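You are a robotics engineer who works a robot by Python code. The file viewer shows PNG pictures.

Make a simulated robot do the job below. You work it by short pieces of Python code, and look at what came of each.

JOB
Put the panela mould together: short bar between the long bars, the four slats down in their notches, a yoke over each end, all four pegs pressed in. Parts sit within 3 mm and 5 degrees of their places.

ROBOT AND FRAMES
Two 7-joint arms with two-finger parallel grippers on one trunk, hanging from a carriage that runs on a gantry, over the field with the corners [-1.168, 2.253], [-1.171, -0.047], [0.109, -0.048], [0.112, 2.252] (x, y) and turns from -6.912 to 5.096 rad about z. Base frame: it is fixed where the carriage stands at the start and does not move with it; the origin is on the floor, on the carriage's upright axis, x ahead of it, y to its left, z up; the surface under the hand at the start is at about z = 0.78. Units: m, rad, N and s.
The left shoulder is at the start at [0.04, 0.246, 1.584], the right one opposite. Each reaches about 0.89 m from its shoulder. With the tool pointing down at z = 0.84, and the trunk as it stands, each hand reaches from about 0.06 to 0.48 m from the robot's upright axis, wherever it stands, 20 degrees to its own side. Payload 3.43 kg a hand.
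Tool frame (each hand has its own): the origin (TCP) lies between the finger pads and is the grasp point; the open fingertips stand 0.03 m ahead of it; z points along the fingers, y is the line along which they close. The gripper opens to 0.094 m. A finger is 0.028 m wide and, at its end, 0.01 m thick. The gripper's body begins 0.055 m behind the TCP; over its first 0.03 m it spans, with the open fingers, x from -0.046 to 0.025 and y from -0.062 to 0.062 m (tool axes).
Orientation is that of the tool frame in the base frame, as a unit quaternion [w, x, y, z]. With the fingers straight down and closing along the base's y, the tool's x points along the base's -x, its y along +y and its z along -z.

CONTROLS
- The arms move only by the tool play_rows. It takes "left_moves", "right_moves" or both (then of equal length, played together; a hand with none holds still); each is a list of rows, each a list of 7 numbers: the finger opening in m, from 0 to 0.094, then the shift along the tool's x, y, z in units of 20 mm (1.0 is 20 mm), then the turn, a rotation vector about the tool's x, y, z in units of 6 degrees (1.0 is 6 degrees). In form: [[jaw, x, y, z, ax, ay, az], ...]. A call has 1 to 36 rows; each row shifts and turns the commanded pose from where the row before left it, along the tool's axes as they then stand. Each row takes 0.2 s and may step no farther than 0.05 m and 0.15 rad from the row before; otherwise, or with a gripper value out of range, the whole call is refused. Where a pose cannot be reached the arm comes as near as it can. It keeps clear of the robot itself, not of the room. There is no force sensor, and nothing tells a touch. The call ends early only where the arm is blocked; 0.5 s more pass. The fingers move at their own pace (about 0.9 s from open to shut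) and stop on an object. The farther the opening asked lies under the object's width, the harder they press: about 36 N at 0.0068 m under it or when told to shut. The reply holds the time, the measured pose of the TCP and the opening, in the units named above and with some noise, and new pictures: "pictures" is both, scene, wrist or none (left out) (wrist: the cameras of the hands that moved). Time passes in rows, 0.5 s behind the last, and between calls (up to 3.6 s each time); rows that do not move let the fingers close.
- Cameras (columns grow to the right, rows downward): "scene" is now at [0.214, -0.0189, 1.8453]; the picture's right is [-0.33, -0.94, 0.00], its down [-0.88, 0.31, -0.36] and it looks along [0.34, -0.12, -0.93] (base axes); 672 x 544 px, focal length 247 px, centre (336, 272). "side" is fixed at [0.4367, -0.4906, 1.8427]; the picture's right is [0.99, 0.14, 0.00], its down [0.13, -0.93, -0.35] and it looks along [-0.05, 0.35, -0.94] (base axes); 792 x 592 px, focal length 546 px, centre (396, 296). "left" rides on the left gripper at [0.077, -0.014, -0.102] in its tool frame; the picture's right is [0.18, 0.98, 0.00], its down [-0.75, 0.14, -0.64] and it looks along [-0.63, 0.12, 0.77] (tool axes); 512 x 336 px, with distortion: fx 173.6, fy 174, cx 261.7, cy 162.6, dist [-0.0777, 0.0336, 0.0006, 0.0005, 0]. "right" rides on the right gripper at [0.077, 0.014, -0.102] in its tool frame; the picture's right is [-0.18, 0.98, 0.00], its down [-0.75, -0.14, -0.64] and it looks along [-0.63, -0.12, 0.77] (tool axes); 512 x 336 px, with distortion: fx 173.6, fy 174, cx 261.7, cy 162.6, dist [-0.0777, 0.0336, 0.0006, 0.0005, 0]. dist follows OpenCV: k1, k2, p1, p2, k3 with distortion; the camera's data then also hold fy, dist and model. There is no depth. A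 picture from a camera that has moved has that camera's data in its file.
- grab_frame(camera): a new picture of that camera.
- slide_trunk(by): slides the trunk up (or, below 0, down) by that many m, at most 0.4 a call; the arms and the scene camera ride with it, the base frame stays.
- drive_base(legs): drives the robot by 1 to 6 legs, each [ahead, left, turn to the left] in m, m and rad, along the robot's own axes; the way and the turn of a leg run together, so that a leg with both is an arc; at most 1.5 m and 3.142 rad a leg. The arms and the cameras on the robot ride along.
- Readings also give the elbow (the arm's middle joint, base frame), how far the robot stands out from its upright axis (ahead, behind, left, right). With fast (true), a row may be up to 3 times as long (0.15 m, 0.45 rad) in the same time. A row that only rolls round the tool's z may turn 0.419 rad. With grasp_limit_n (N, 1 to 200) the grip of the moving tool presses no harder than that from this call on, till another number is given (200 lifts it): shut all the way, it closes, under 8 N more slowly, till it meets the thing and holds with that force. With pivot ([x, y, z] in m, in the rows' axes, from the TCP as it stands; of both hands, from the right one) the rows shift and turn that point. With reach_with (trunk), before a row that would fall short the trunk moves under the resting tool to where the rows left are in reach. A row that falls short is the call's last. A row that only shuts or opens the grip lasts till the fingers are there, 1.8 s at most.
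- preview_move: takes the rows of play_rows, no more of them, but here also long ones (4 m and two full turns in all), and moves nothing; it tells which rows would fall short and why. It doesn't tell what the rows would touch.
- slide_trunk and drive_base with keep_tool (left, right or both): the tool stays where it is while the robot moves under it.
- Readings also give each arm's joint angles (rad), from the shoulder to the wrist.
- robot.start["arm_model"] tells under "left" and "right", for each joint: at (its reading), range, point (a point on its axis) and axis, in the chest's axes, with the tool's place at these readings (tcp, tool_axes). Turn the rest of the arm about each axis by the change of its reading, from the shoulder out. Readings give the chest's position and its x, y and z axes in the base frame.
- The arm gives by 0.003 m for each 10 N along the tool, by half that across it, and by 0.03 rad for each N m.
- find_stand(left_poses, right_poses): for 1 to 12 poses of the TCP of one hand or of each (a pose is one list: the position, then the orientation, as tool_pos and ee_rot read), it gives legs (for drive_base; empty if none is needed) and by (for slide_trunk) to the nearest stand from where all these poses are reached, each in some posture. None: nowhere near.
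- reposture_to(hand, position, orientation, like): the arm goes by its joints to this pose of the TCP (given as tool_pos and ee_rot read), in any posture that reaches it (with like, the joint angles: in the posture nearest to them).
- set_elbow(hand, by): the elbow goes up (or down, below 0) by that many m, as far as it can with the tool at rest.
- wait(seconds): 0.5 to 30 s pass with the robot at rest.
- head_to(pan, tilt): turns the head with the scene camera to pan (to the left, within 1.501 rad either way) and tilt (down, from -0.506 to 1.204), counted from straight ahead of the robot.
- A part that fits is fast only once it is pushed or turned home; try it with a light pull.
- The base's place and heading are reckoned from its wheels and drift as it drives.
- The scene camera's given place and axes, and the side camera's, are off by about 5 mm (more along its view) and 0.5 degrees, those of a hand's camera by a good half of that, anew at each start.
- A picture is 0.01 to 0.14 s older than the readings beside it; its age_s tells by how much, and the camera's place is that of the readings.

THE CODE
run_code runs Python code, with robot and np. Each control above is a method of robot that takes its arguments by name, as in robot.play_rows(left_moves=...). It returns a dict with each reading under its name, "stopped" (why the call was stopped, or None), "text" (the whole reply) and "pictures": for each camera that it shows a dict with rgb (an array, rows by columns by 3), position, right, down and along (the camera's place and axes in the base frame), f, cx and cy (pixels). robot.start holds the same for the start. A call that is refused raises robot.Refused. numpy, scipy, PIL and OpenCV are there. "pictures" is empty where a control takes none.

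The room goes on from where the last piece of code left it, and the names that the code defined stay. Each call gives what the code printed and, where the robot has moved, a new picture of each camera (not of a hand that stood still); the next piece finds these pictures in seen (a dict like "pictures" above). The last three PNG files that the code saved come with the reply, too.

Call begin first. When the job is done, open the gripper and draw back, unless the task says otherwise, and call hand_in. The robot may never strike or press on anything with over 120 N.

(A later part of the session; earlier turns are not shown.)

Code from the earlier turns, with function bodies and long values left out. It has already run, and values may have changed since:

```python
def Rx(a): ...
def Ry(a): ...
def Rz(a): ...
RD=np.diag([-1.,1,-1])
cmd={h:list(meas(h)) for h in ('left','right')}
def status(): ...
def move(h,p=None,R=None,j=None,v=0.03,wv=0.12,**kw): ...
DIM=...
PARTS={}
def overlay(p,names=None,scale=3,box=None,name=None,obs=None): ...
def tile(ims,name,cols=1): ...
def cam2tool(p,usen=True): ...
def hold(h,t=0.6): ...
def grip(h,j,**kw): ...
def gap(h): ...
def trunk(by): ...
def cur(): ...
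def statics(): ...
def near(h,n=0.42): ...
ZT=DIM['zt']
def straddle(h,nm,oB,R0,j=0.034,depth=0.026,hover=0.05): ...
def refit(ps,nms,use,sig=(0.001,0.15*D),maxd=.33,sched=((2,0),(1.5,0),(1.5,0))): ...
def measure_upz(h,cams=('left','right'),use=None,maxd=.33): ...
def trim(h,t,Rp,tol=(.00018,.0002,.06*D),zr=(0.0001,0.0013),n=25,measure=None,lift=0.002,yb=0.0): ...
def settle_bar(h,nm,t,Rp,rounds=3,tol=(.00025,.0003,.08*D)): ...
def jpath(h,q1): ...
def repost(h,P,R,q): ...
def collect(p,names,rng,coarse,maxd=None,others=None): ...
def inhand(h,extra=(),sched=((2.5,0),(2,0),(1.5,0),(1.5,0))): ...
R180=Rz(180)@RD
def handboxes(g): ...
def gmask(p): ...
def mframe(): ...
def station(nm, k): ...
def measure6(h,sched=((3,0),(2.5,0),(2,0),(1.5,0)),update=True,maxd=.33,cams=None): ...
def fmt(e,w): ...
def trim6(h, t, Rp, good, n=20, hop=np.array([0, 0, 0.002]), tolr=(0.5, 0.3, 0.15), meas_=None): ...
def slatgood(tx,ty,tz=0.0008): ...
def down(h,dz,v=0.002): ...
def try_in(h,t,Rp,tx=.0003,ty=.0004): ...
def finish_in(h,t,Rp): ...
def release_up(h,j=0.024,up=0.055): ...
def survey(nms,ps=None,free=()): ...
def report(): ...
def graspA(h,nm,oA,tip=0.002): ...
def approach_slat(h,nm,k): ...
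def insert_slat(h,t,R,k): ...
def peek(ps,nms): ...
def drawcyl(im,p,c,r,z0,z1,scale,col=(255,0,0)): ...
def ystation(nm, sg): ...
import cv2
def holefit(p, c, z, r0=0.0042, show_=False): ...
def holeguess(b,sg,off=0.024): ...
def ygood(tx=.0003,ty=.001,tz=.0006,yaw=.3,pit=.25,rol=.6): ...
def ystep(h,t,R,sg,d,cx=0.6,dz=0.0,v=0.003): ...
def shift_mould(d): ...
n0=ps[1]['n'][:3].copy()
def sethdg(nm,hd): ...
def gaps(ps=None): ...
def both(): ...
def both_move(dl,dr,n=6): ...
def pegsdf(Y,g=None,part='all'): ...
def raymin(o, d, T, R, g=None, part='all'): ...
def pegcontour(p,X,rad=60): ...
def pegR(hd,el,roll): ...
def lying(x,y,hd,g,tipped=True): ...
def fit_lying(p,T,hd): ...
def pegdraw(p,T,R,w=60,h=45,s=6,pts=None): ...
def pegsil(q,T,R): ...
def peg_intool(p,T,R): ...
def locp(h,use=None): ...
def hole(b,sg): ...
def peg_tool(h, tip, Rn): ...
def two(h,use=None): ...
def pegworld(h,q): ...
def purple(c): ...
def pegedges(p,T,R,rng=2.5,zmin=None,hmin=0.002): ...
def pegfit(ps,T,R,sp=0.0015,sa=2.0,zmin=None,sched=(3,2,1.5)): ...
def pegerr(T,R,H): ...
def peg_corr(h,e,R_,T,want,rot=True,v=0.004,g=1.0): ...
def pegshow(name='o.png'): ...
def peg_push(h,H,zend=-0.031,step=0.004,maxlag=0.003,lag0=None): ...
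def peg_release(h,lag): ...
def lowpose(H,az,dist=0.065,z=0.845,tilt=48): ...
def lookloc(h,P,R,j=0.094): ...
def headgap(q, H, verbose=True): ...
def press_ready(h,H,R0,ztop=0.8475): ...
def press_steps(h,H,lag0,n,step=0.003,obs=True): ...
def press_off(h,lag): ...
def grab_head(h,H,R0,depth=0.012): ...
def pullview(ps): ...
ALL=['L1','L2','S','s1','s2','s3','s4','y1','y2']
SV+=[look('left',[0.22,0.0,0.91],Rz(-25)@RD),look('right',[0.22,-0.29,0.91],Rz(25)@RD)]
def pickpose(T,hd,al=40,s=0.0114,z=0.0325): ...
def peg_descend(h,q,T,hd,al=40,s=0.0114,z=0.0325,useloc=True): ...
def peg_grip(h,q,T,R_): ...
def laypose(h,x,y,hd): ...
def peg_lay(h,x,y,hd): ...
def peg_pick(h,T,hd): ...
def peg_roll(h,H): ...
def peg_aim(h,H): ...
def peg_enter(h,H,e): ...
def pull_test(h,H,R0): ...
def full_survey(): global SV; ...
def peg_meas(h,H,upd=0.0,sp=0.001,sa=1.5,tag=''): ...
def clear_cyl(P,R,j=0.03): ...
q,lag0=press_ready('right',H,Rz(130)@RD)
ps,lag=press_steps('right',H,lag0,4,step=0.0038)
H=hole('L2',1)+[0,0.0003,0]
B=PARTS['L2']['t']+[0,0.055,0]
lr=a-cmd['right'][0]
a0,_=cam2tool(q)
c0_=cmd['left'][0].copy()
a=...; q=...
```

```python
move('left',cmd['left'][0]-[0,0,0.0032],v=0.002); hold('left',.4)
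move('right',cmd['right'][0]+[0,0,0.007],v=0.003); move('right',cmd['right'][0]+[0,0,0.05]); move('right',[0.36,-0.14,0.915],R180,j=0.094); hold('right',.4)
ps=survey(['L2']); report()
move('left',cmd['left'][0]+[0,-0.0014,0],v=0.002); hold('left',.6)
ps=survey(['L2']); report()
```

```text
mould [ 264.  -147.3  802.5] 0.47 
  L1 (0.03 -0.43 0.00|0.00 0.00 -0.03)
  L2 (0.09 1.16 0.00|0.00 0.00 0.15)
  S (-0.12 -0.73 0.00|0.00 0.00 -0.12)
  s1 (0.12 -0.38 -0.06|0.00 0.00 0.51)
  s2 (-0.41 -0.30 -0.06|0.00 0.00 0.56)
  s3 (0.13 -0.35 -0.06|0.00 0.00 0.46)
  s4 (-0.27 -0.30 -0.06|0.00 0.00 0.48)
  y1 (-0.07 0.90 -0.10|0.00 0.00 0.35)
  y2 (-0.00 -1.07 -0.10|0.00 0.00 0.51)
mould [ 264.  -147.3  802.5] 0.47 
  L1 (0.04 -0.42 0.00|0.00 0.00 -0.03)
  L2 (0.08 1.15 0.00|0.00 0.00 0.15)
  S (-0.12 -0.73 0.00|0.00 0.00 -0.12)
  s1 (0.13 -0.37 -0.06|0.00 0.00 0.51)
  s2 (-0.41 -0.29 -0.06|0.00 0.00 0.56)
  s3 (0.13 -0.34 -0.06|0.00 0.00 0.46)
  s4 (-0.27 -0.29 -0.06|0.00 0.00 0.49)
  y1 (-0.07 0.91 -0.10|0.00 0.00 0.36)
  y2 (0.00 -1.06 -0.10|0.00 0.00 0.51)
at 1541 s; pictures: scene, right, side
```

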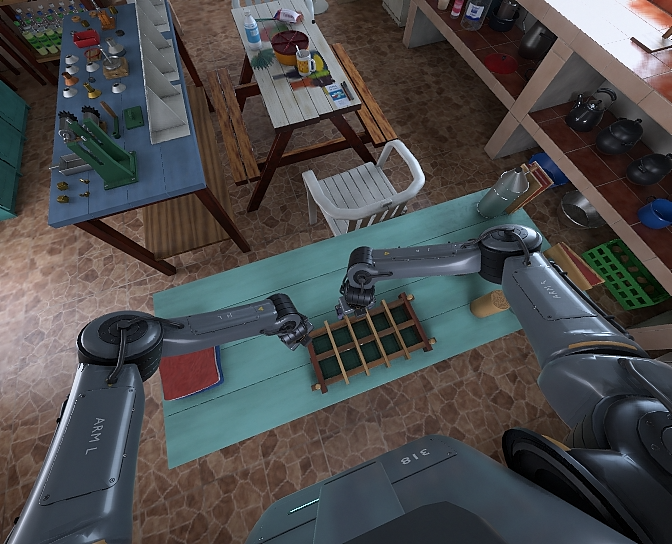

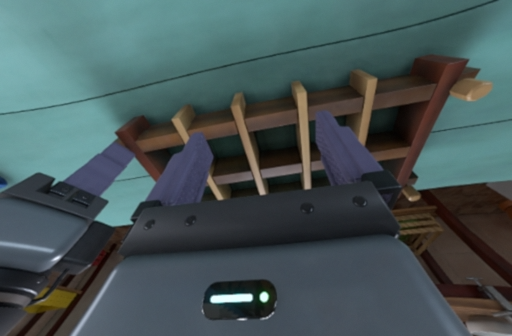

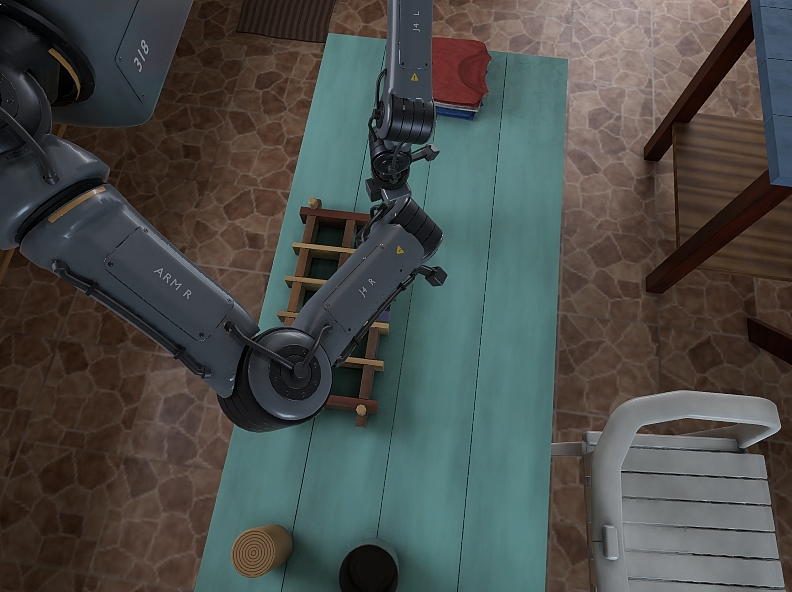

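```python
print([np.round(q['n']*1e3,1) for q in ps])
move('left',cmd['left'][0]+[0,-0.0012,0],v=0.002); hold('left',.6)
ps=survey(['L2']); print([np.round(q['n']*1e3,1) for q in ps]); print(np.round(PARTS['L2']['t']*1e3,2))
grip('left',0.036); hold('left',.4); move('left',cmd['left'][0]+[0,0,0.045],v=0.012)
full_survey()
```

```text
[array([-1. , -0.5, -0.6,  0.1,  0.5, -0.9]), array([-1.3, -0.3, -0.4,  1.3,  1.2, -2.3])]
[array([-0.9, -0.1,  0.1, -1. ,  0.3, -1.6]), array([-1.2, -0.2, -0.5,  1.2,  1.3, -2.4])]
[ 347.02 -145.51  802.55]
mould [ 264.7 -146.6  802.5] 0.43 
  L1 (0.09 -0.33 0.00|0.00 0.00 -0.04)
  L2 (-0.07 0.97 0.00|0.00 0.00 0.16)
  S (-0.02 -0.64 0.00|0.00 0.00 -0.12)
  s1 (0.25 -0.33 -0.06|0.00 0.00 0.52)
  s2 (-0.31 -0.31 -0.06|0.00 0.00 0.60)
  s3 (0.26 -0.25 -0.06|0.00 0.00 0.44)
  s4 (-0.12 -0.17 -0.06|0.00 0.00 0.51)
  y1 (0.05 1.07 -0.10|0.00 0.00 0.44)
  y2 (0.14 -1.00 -0.10|0.00 0.00 0.54)
[[0.77, 1.72, 0.73], [1.46, 0.37, 1.19]]
at 1562 s; pictures: scene, right, left, side
```

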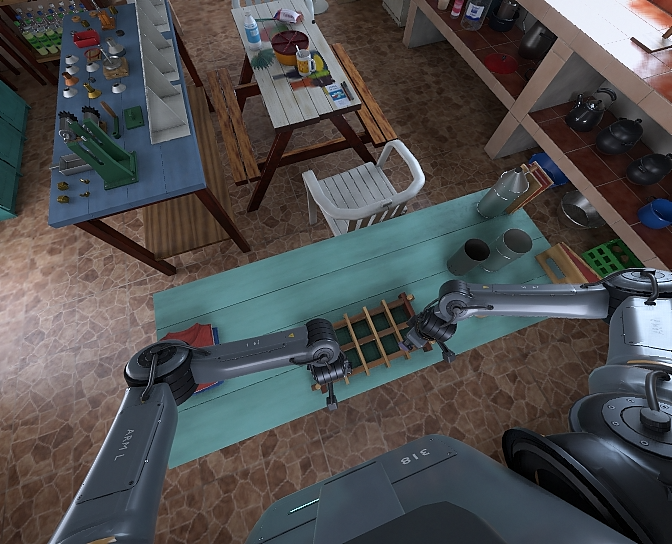

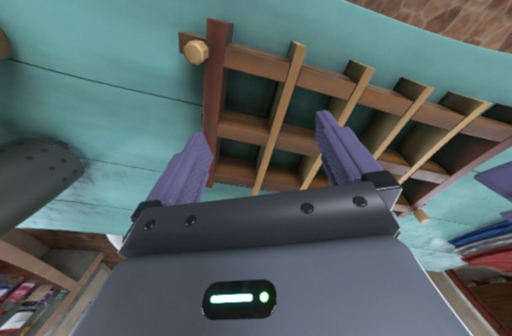

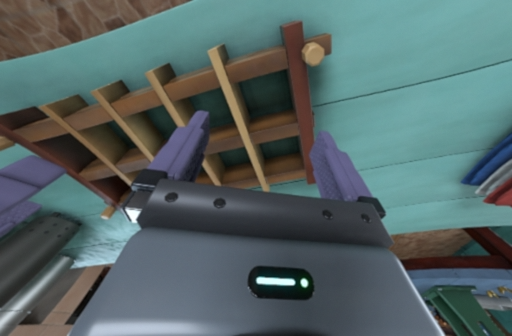

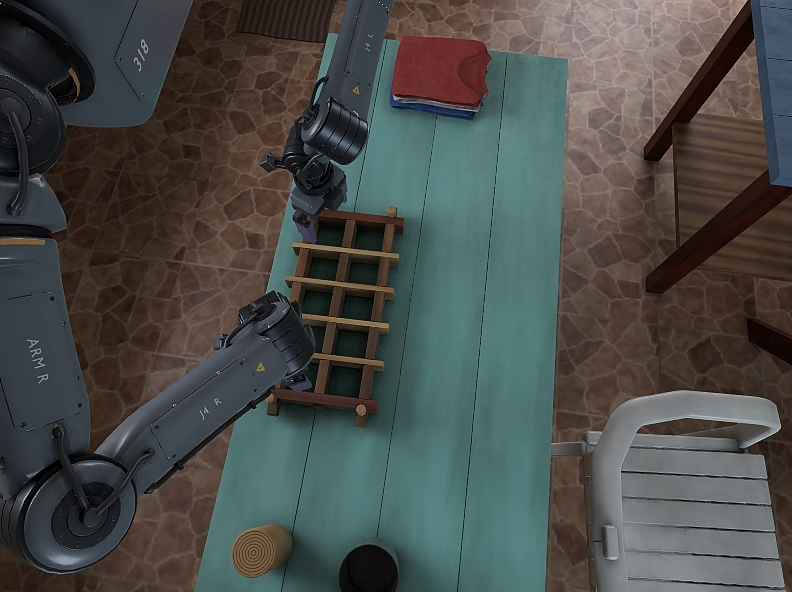

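```python
move('right',[0.26,-0.32,0.95],Rz(90)@RD); move('left',[0.26,0.12,0.94],Rz(-90)@RD)
FV=[];ims=[]
for h,b,sg,az,dist,z in (('left','L1',1,90,.065,.85),('left','L2',1,90,.065,.85),('right','L1',-1,-105,.056,.86),('right','L2',-1,-100,.056,.86)):
    Hh=hole(b,sg)+[0,sg*0.0003,0]; P_,Rr=lowpose(Hh,az,dist=dist,z=z,tilt=45)
    if h=='right': print(clear_cyl(P_,Rr,.05))
    move(h,cmd[h][0]*[1,1,0]+[0,0,0.93]); move(h,P_+[0,0,0.07],Rr,j=0.05); q=lookloc(h,P_,Rr,j=0.05); FV.append(q)
    print(b,sg,end=' '); headgap(q,Hh)
    T=np.array([Hh[0],Hh[1],ZT+DIM['yH']+0.0217]); ims.append(pegdraw(q,T,np.diag([1.,-1,-1]),w=40,h=40,s=6))
    move(h,P_+[0,0,0.08])
tile(ims,'o.png',cols=2)
import copy
keep=copy.deepcopy(PARTS)
for nm in ['s1','s2','s3','s4','y1','y2','S']: PARTS[nm]['mode']='free'
refit(SV+FV,ALL,statics()); report(); PARTS.update(keep)
```

```text
L1 1 head rim above yoke top, mm [2.2 2.4 2.1 2.2]
L2 1 head rim above yoke top, mm [2.1 2.3 2.2 2.1]
{'rail': 53, 'finger': 102, 'cam': 67}
L1 -1 head rim above yoke top, mm [1.8 1.9 2.  1.8]
{'rail': 77, 'finger': 130, 'cam': 34}
L2 -1 head rim above yoke top, mm [2.6 2.6 2.5 2.3]
mould [ 264.6 -146.7  802.5] 0.43 
  L1 (-0.00 -0.81 0.00|0.00 0.00 -0.06)
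  L2 (-0.08 1.35 0.00|0.00 0.00 0.18)
  S (0.08 -0.54 0.00|0.00 0.00 -0.12)
  s1 (0.35 -0.23 -0.06|0.00 0.00 0.52)
  s2 (-0.20 -0.20 -0.06|0.00 0.00 0.60)
  s3 (0.36 -0.15 -0.06|0.00 0.00 0.45)
  s4 (-0.03 -0.06 -0.06|0.00 0.00 0.52)
  y1 (0.13 1.18 -0.10|0.00 0.00 0.44)
  y2 (0.26 -0.90 -0.10|0.00 0.00 0.55)
at 1587 s; pictures: scene, right, left, side, o.png
```

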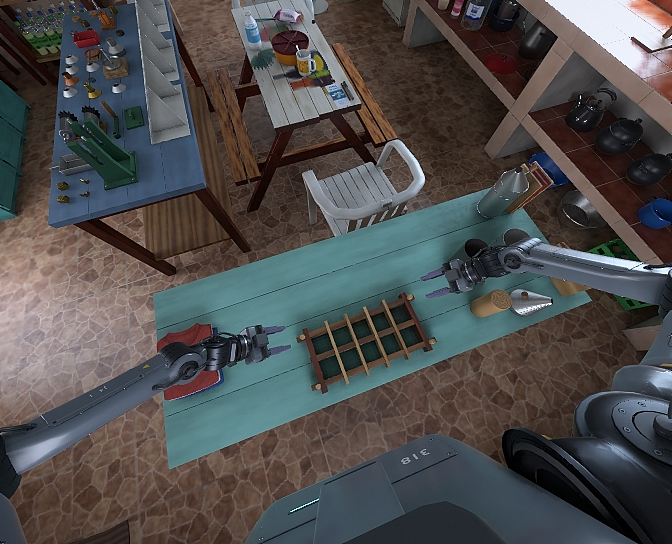

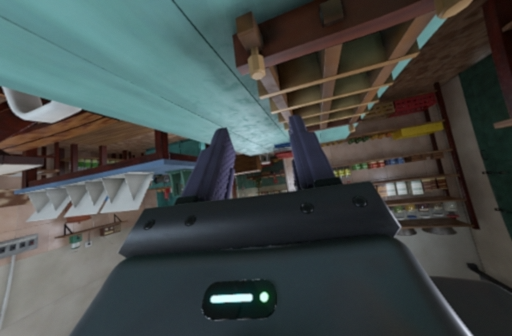

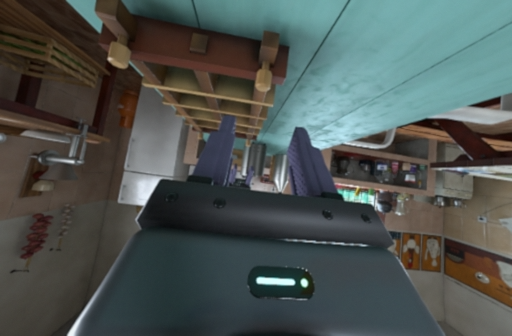

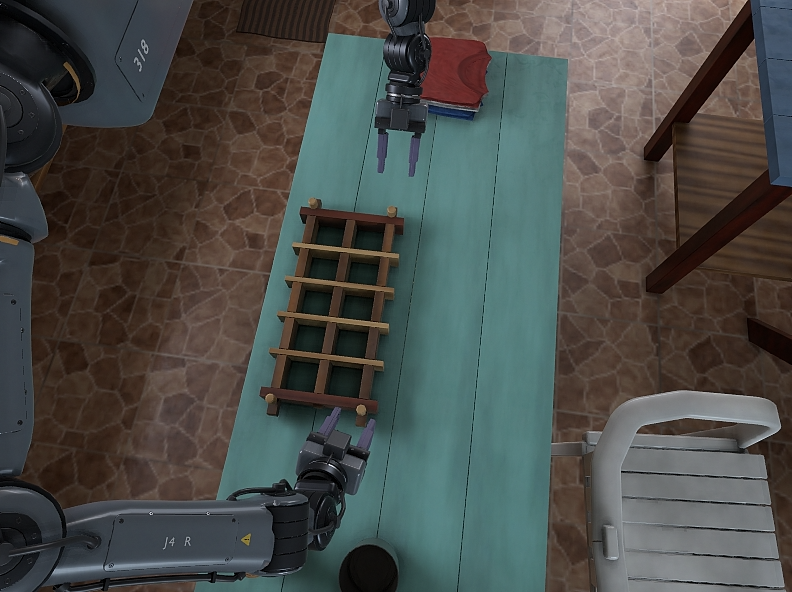

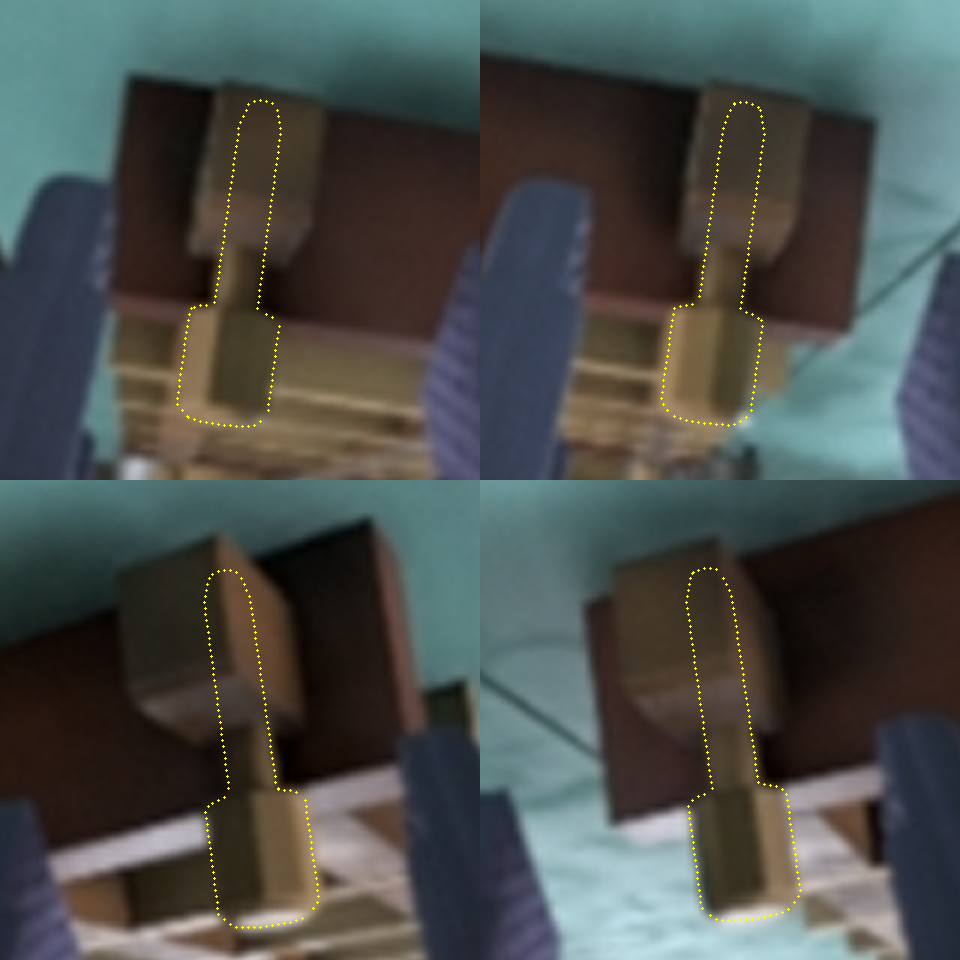

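```python
keep=copy.deepcopy(PARTS)
for i in range(2): refit(SV+FV,ALL,ALL)
report(); keep=copy.deepcopy(PARTS)
def rack():
    a,b=PARTS['L1'],PARTS['L2']; X=a['R'][:,0]*np.sign(a['R'][1,0]); Y=b['R'][:,0]*np.sign(b['R'][1,0]); d=b['t']-a['t']
    print('L2 along L1: %.2f mm; L1 along L2: %.2f mm'%(d@X*1e3,d@Y*1e3))
rack()
for nm in ['s1','s2','s3','s4','y1','y2']: PARTS[nm]['mode']='free'
refit(SV+FV,ALL,ALL); report(); PARTS.update(keep)
```

```text
mould [ 264.4 -146.8  802.5] 0.41 
  L1 (0.04 -0.35 0.00|0.00 0.00 -0.05)
  L2 (-0.01 0.99 0.00|0.00 0.00 0.17)
  S (-0.03 -0.64 0.00|0.00 0.00 -0.12)
  s1 (0.19 -0.39 -0.06|0.00 0.00 0.52)
  s2 (-0.20 -0.42 -0.06|0.00 0.00 0.59)
  s3 (0.23 -0.24 -0.06|0.00 0.00 0.45)
  s4 (-0.05 -0.08 -0.06|0.00 0.00 0.52)
  y1 (-0.09 1.23 -0.10|0.00 0.00 0.42)
  y2 (0.05 -1.29 -0.10|0.00 0.00 0.55)
L2 along L1: 1.48 mm; L1 along L2: 0.86 mm
mould [ 264.5 -146.8  802.5] 0.42 
  L1 (0.11 -0.36 0.00|0.00 0.00 -0.04)
  L2 (-0.06 0.99 0.00|0.00 0.00 0.16)
  S (-0.05 -0.62 0.00|0.00 0.00 -0.12)
  s1 (0.25 -0.41 -0.07|0.01 -0.08 0.50)
  s2 (-0.27 -0.44 0.27|0.29 -0.12 0.58)
  s3 (0.26 -0.37 -0.18|-0.28 -0.02 0.42)
  s4 (-0.04 0.01 0.22|-0.01 -0.23 0.60)
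  y1 (-0.06 1.22 -0.52|0.40 -0.03 0.40)
  y2 (0.12 -1.16 -0.48|0.00 0.04 0.54)
at 1587 s; pictures: none, as the robot has not moved
```

```python
move('right',[0.36,-0.30,0.95],Rz(120)@RD); move('right',[0.36,-0.14,0.915],R180,j=0.094); hold('right',.4)
tipc,X=holeguess('L2',1,DIM['tl']); G=np.array([tipc[0],tipc[1]+0.018,ZT+0.016+0.03]); R0=Rz(-90)@RD
move('left',G+[0,0.01,0.08],R0,j=0.0); move('left',G+[0,0.004,0.03]); hold('left',.4)
q=locp('left'); a,_=cam2tool(q); move('left',cmd['left'][0]+G-a,v=0.008); hold('left',.4)
y0=None
for i in range(9):
    ps=survey(['L2']); a,_=cam2tool(ps[0]); rel=(PARTS['L2']['t']-PARTS['s3']['t'])[1]; y0=rel if y0 is None else y0; n0=ps[1]['n'][1] if i==0 else n0
    print('tcp to tip %.1f'%((a[1]-holeguess('L2',1,DIM['tl'])[0][1])*1e3),'L2 moved %.2f'%((rel-y0)*1e3),'obs n %.2f'%((ps[1]['n'][1]-n0)*1e3))
    if rel-y0-(ps[1]['n'][1]-n0)<-0.001: break
    move('left',cmd['left'][0]+[0,-0.002 if i<2 else -0.001,0],v=0.002); hold('left',.4)
```

```text
tcp to tip 18.3 L2 moved 0.00 obs n 0.00
tcp to tip 16.4 L2 moved -0.00 obs n 0.06
tcp to tip 14.6 L2 moved -0.18 obs n 0.66
tcp to tip 14.5 L2 moved -0.25 obs n 1.10
at 1601 s; pictures: scene, right, left, side
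```

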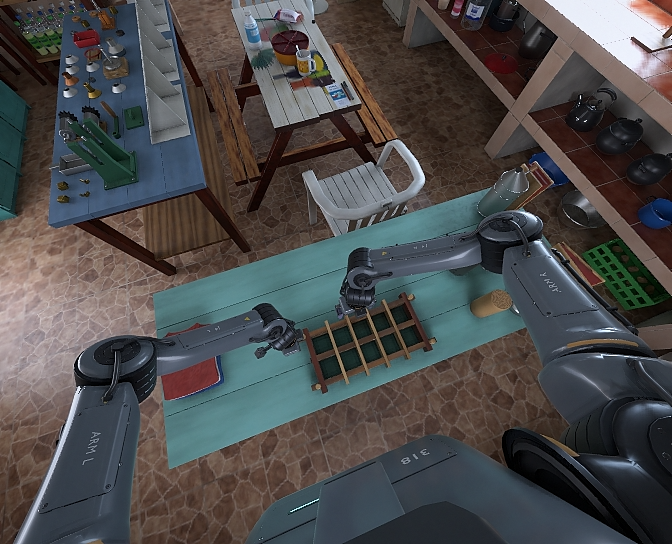

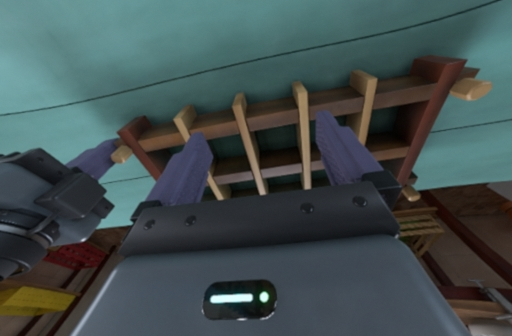

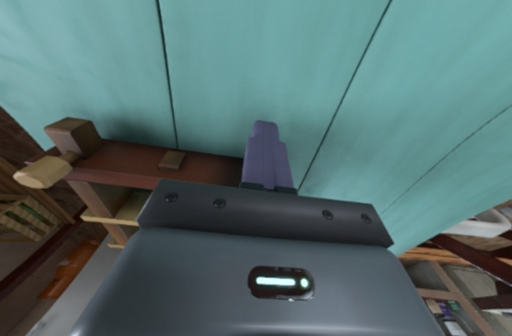

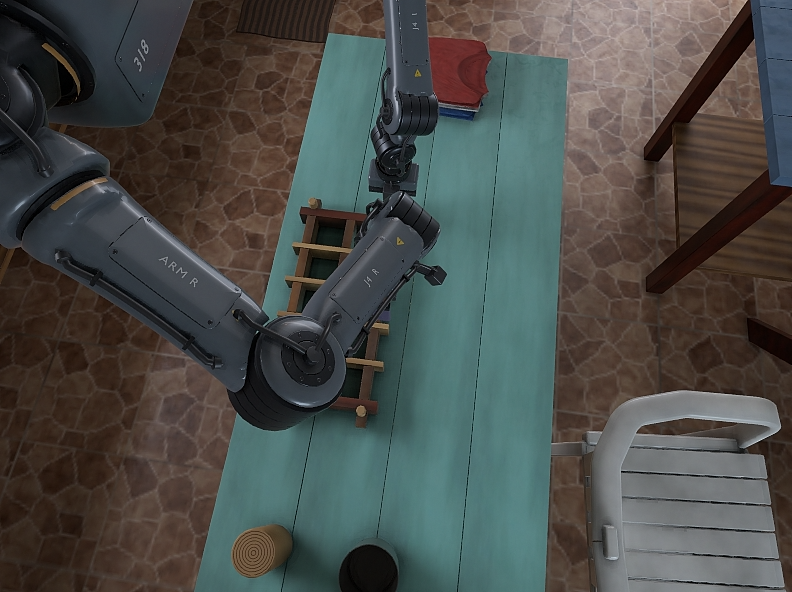

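```python
move('left',cmd['left'][0]+[0,0.015,0],v=0.005); move('left',cmd['left'][0]+[0,0,0.11],v=0.02); move('left',None,Rz(-150)@RD,j=0.094)
full_survey(); refit(SV,ALL,ALL); report(); rack()
```

```text
mould [ 264.5 -147.4  802.5] 0.44 
  L1 (0.07 0.49 0.00|0.00 0.00 -0.03)
  L2 (-0.02 0.30 0.00|0.00 0.00 0.15)
  S (-0.05 -0.79 0.00|0.00 0.00 -0.12)
  s1 (0.19 -0.04 -0.06|0.00 0.00 0.06)
  s2 (-0.35 0.09 -0.06|0.00 0.00 0.15)
  s3 (0.29 -0.04 -0.06|0.00 0.00 0.03)
  s4 (-0.19 0.07 -0.06|0.00 0.00 0.06)
  y1 (0.00 1.26 -0.10|0.00 0.00 0.18)
  y2 (0.10 -0.61 -0.10|0.00 0.00 0.29)
[[0.51, 2.06, 1.22], [1.52, -0.18, 0.49]]
mould [ 264.5 -147.6  802.5] 0.45 
  L1 (0.10 0.42 0.00|0.00 0.00 -0.02)
  L2 (-0.06 0.21 0.00|0.00 0.00 0.15)
  S (-0.05 -0.64 0.00|0.00 0.00 -0.13)
  s1 (0.23 0.11 -0.06|0.00 0.00 0.10)
  s2 (-0.34 0.26 -0.06|0.00 0.00 0.16)
  s3 (0.30 0.08 -0.06|0.00 0.00 0.07)
  s4 (-0.29 0.17 -0.06|0.00 0.00 0.09)
  y1 (-0.03 1.33 -0.10|0.00 0.00 0.18)
  y2 (0.17 -0.39 -0.10|0.00 0.00 0.27)
L2 along L1: -0.15 mm; L1 along L2: -0.64 mm
at 1623 s; pictures: scene, right, left, side
```

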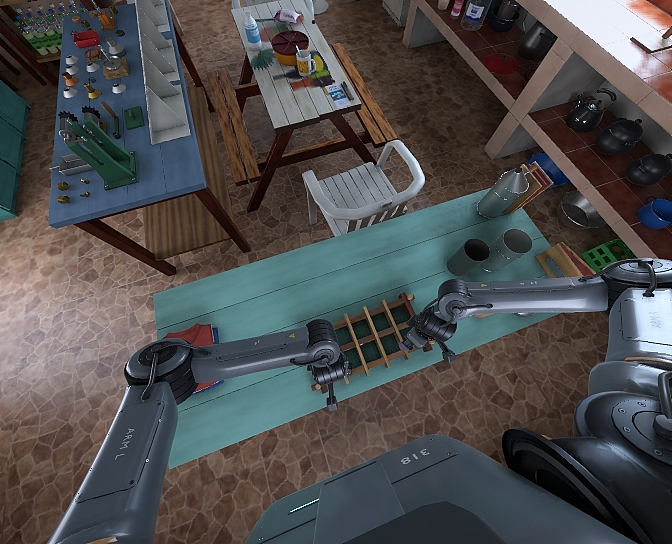

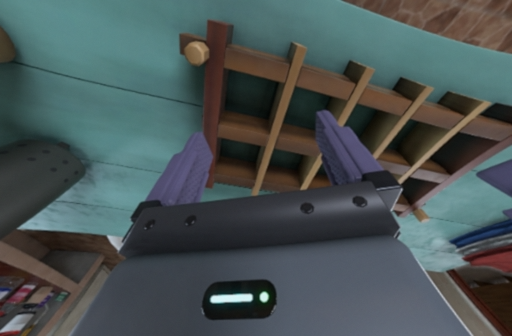

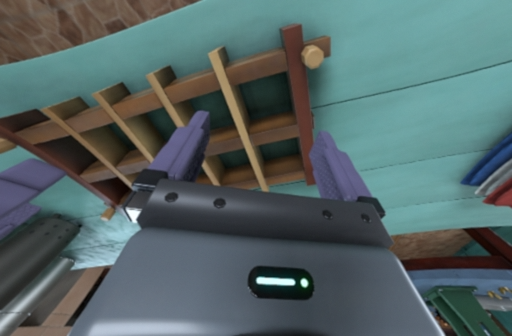

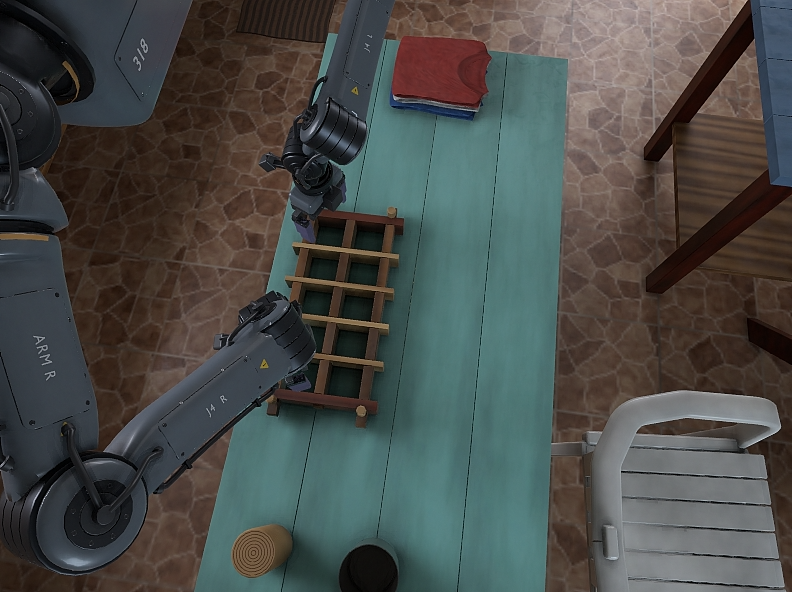

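```python
move('left',[0.26,0.05,1.02],Rz(-70)@RD,j=0.094); move('right',[0.26,-0.32,1.04],Rz(70)@RD,j=0.094)
move('left',[0.26,0.32,1.08],Rz(-90)@RD); move('right',[0.24,-0.46,1.12],Rz(80)@RD)
trunk(0.10); robot.wait(seconds=2.0)
a=robot.start['pictures']['side']['rgb']; b=robot.grab_frame(camera='side')['pictures']['side']['rgb']
tile([np.ascontiguousarray(a),np.ascontiguousarray(b)],'o.png',cols=2)
tile([cv2.resize(np.ascontiguousarray(b[170:450,230:440]),None,fx=4,fy=4,interpolation=cv2.INTER_CUBIC)],'o2.png')
status()
```

```text
left p [0.2588 0.3196 1.1821] dp mm [-1.2 -0.4  2.1] dR deg [-0.08 -0.08  0.65] gap 0.0934 q [ 1.71   1.299 -2.203  2.438 -1.201 -0.347  1.073]
right p [ 0.2421 -0.454   1.2228] dp mm [2.1 6.  2.8] dR deg [-0.03 -0.32 -0.71] gap 0.0937 q [ 1.15   1.789 -1.47   2.33  -1.278 -0.15   0.71 ]
chest [-0.0003, 0.0005, 1.5536] base [-0.0006, 0.0014, -0.002] t 1632.2 stopped None
at 1634 s; pictures: scene, right, left, side, o.png, o2.png
```

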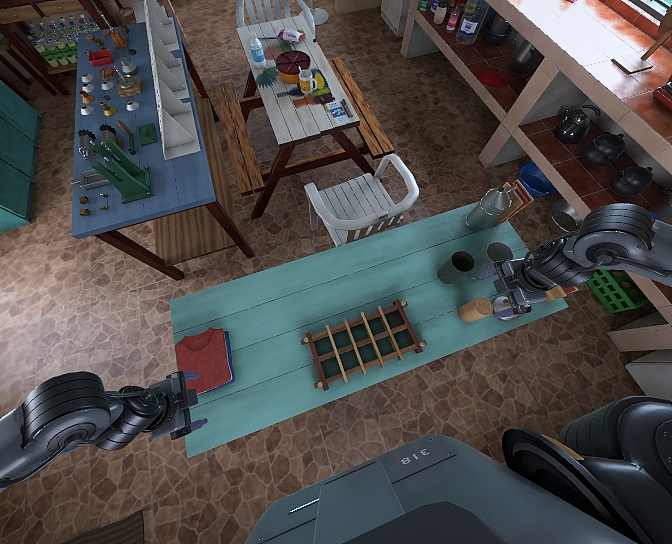

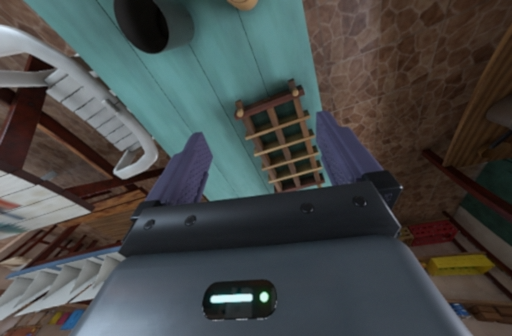

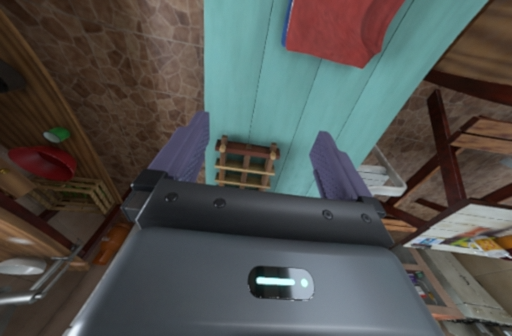

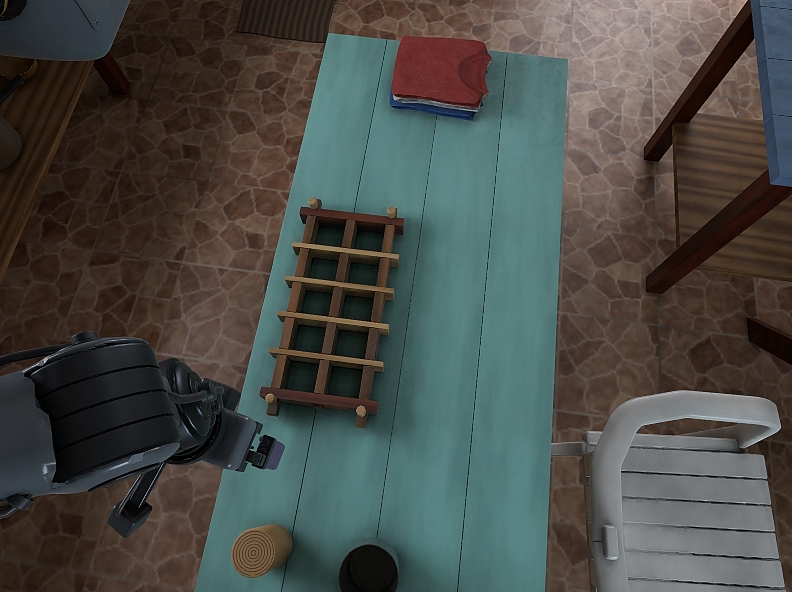

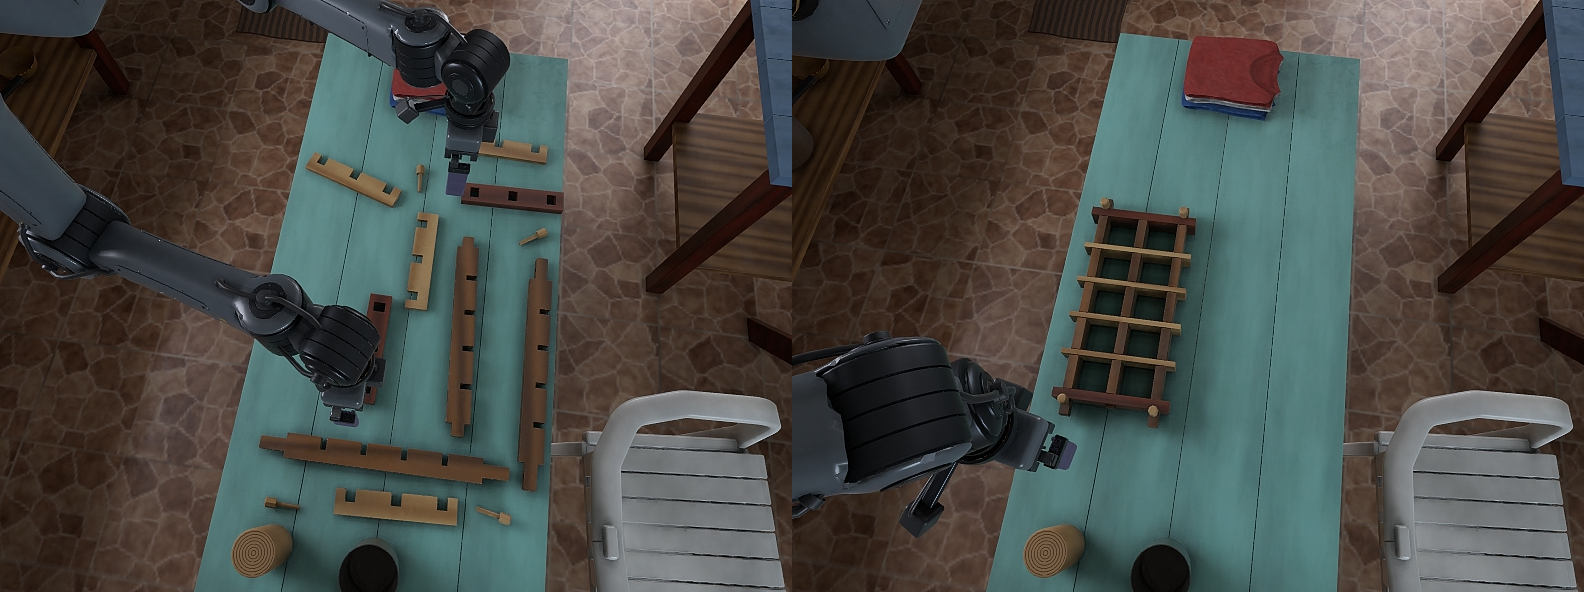

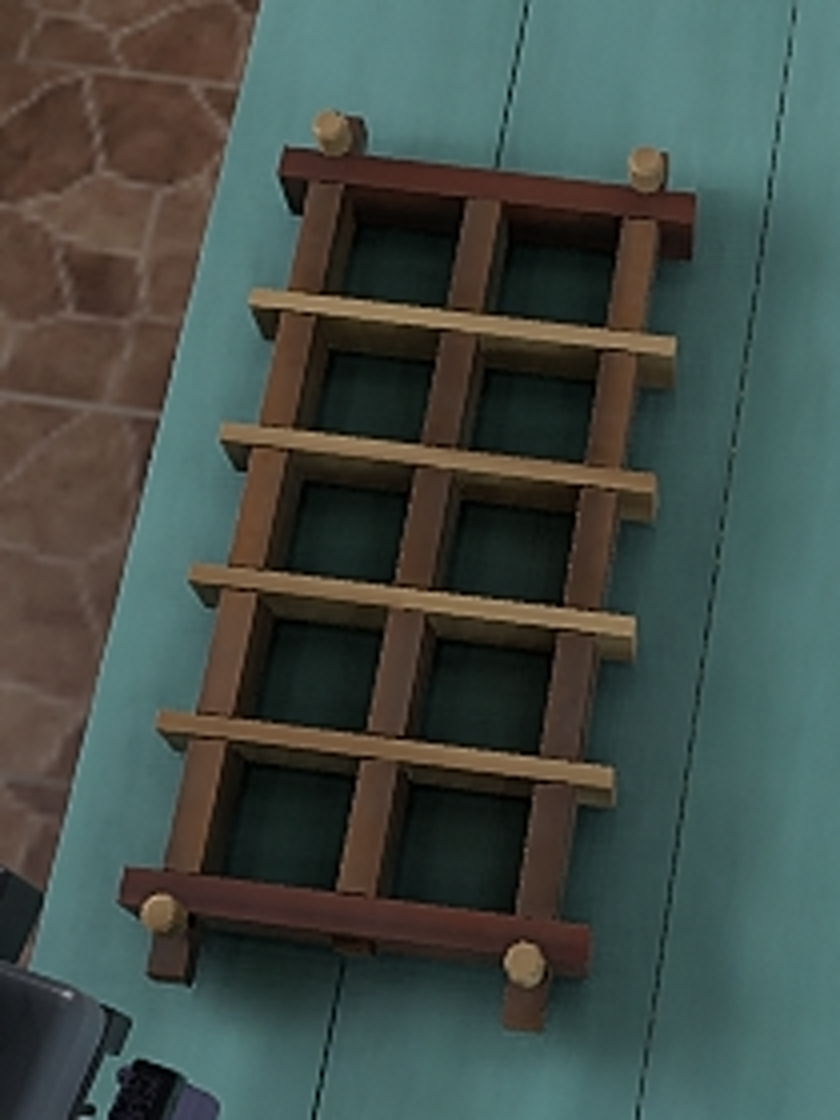

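Request:
hand_in()

```text
Handed in.
```

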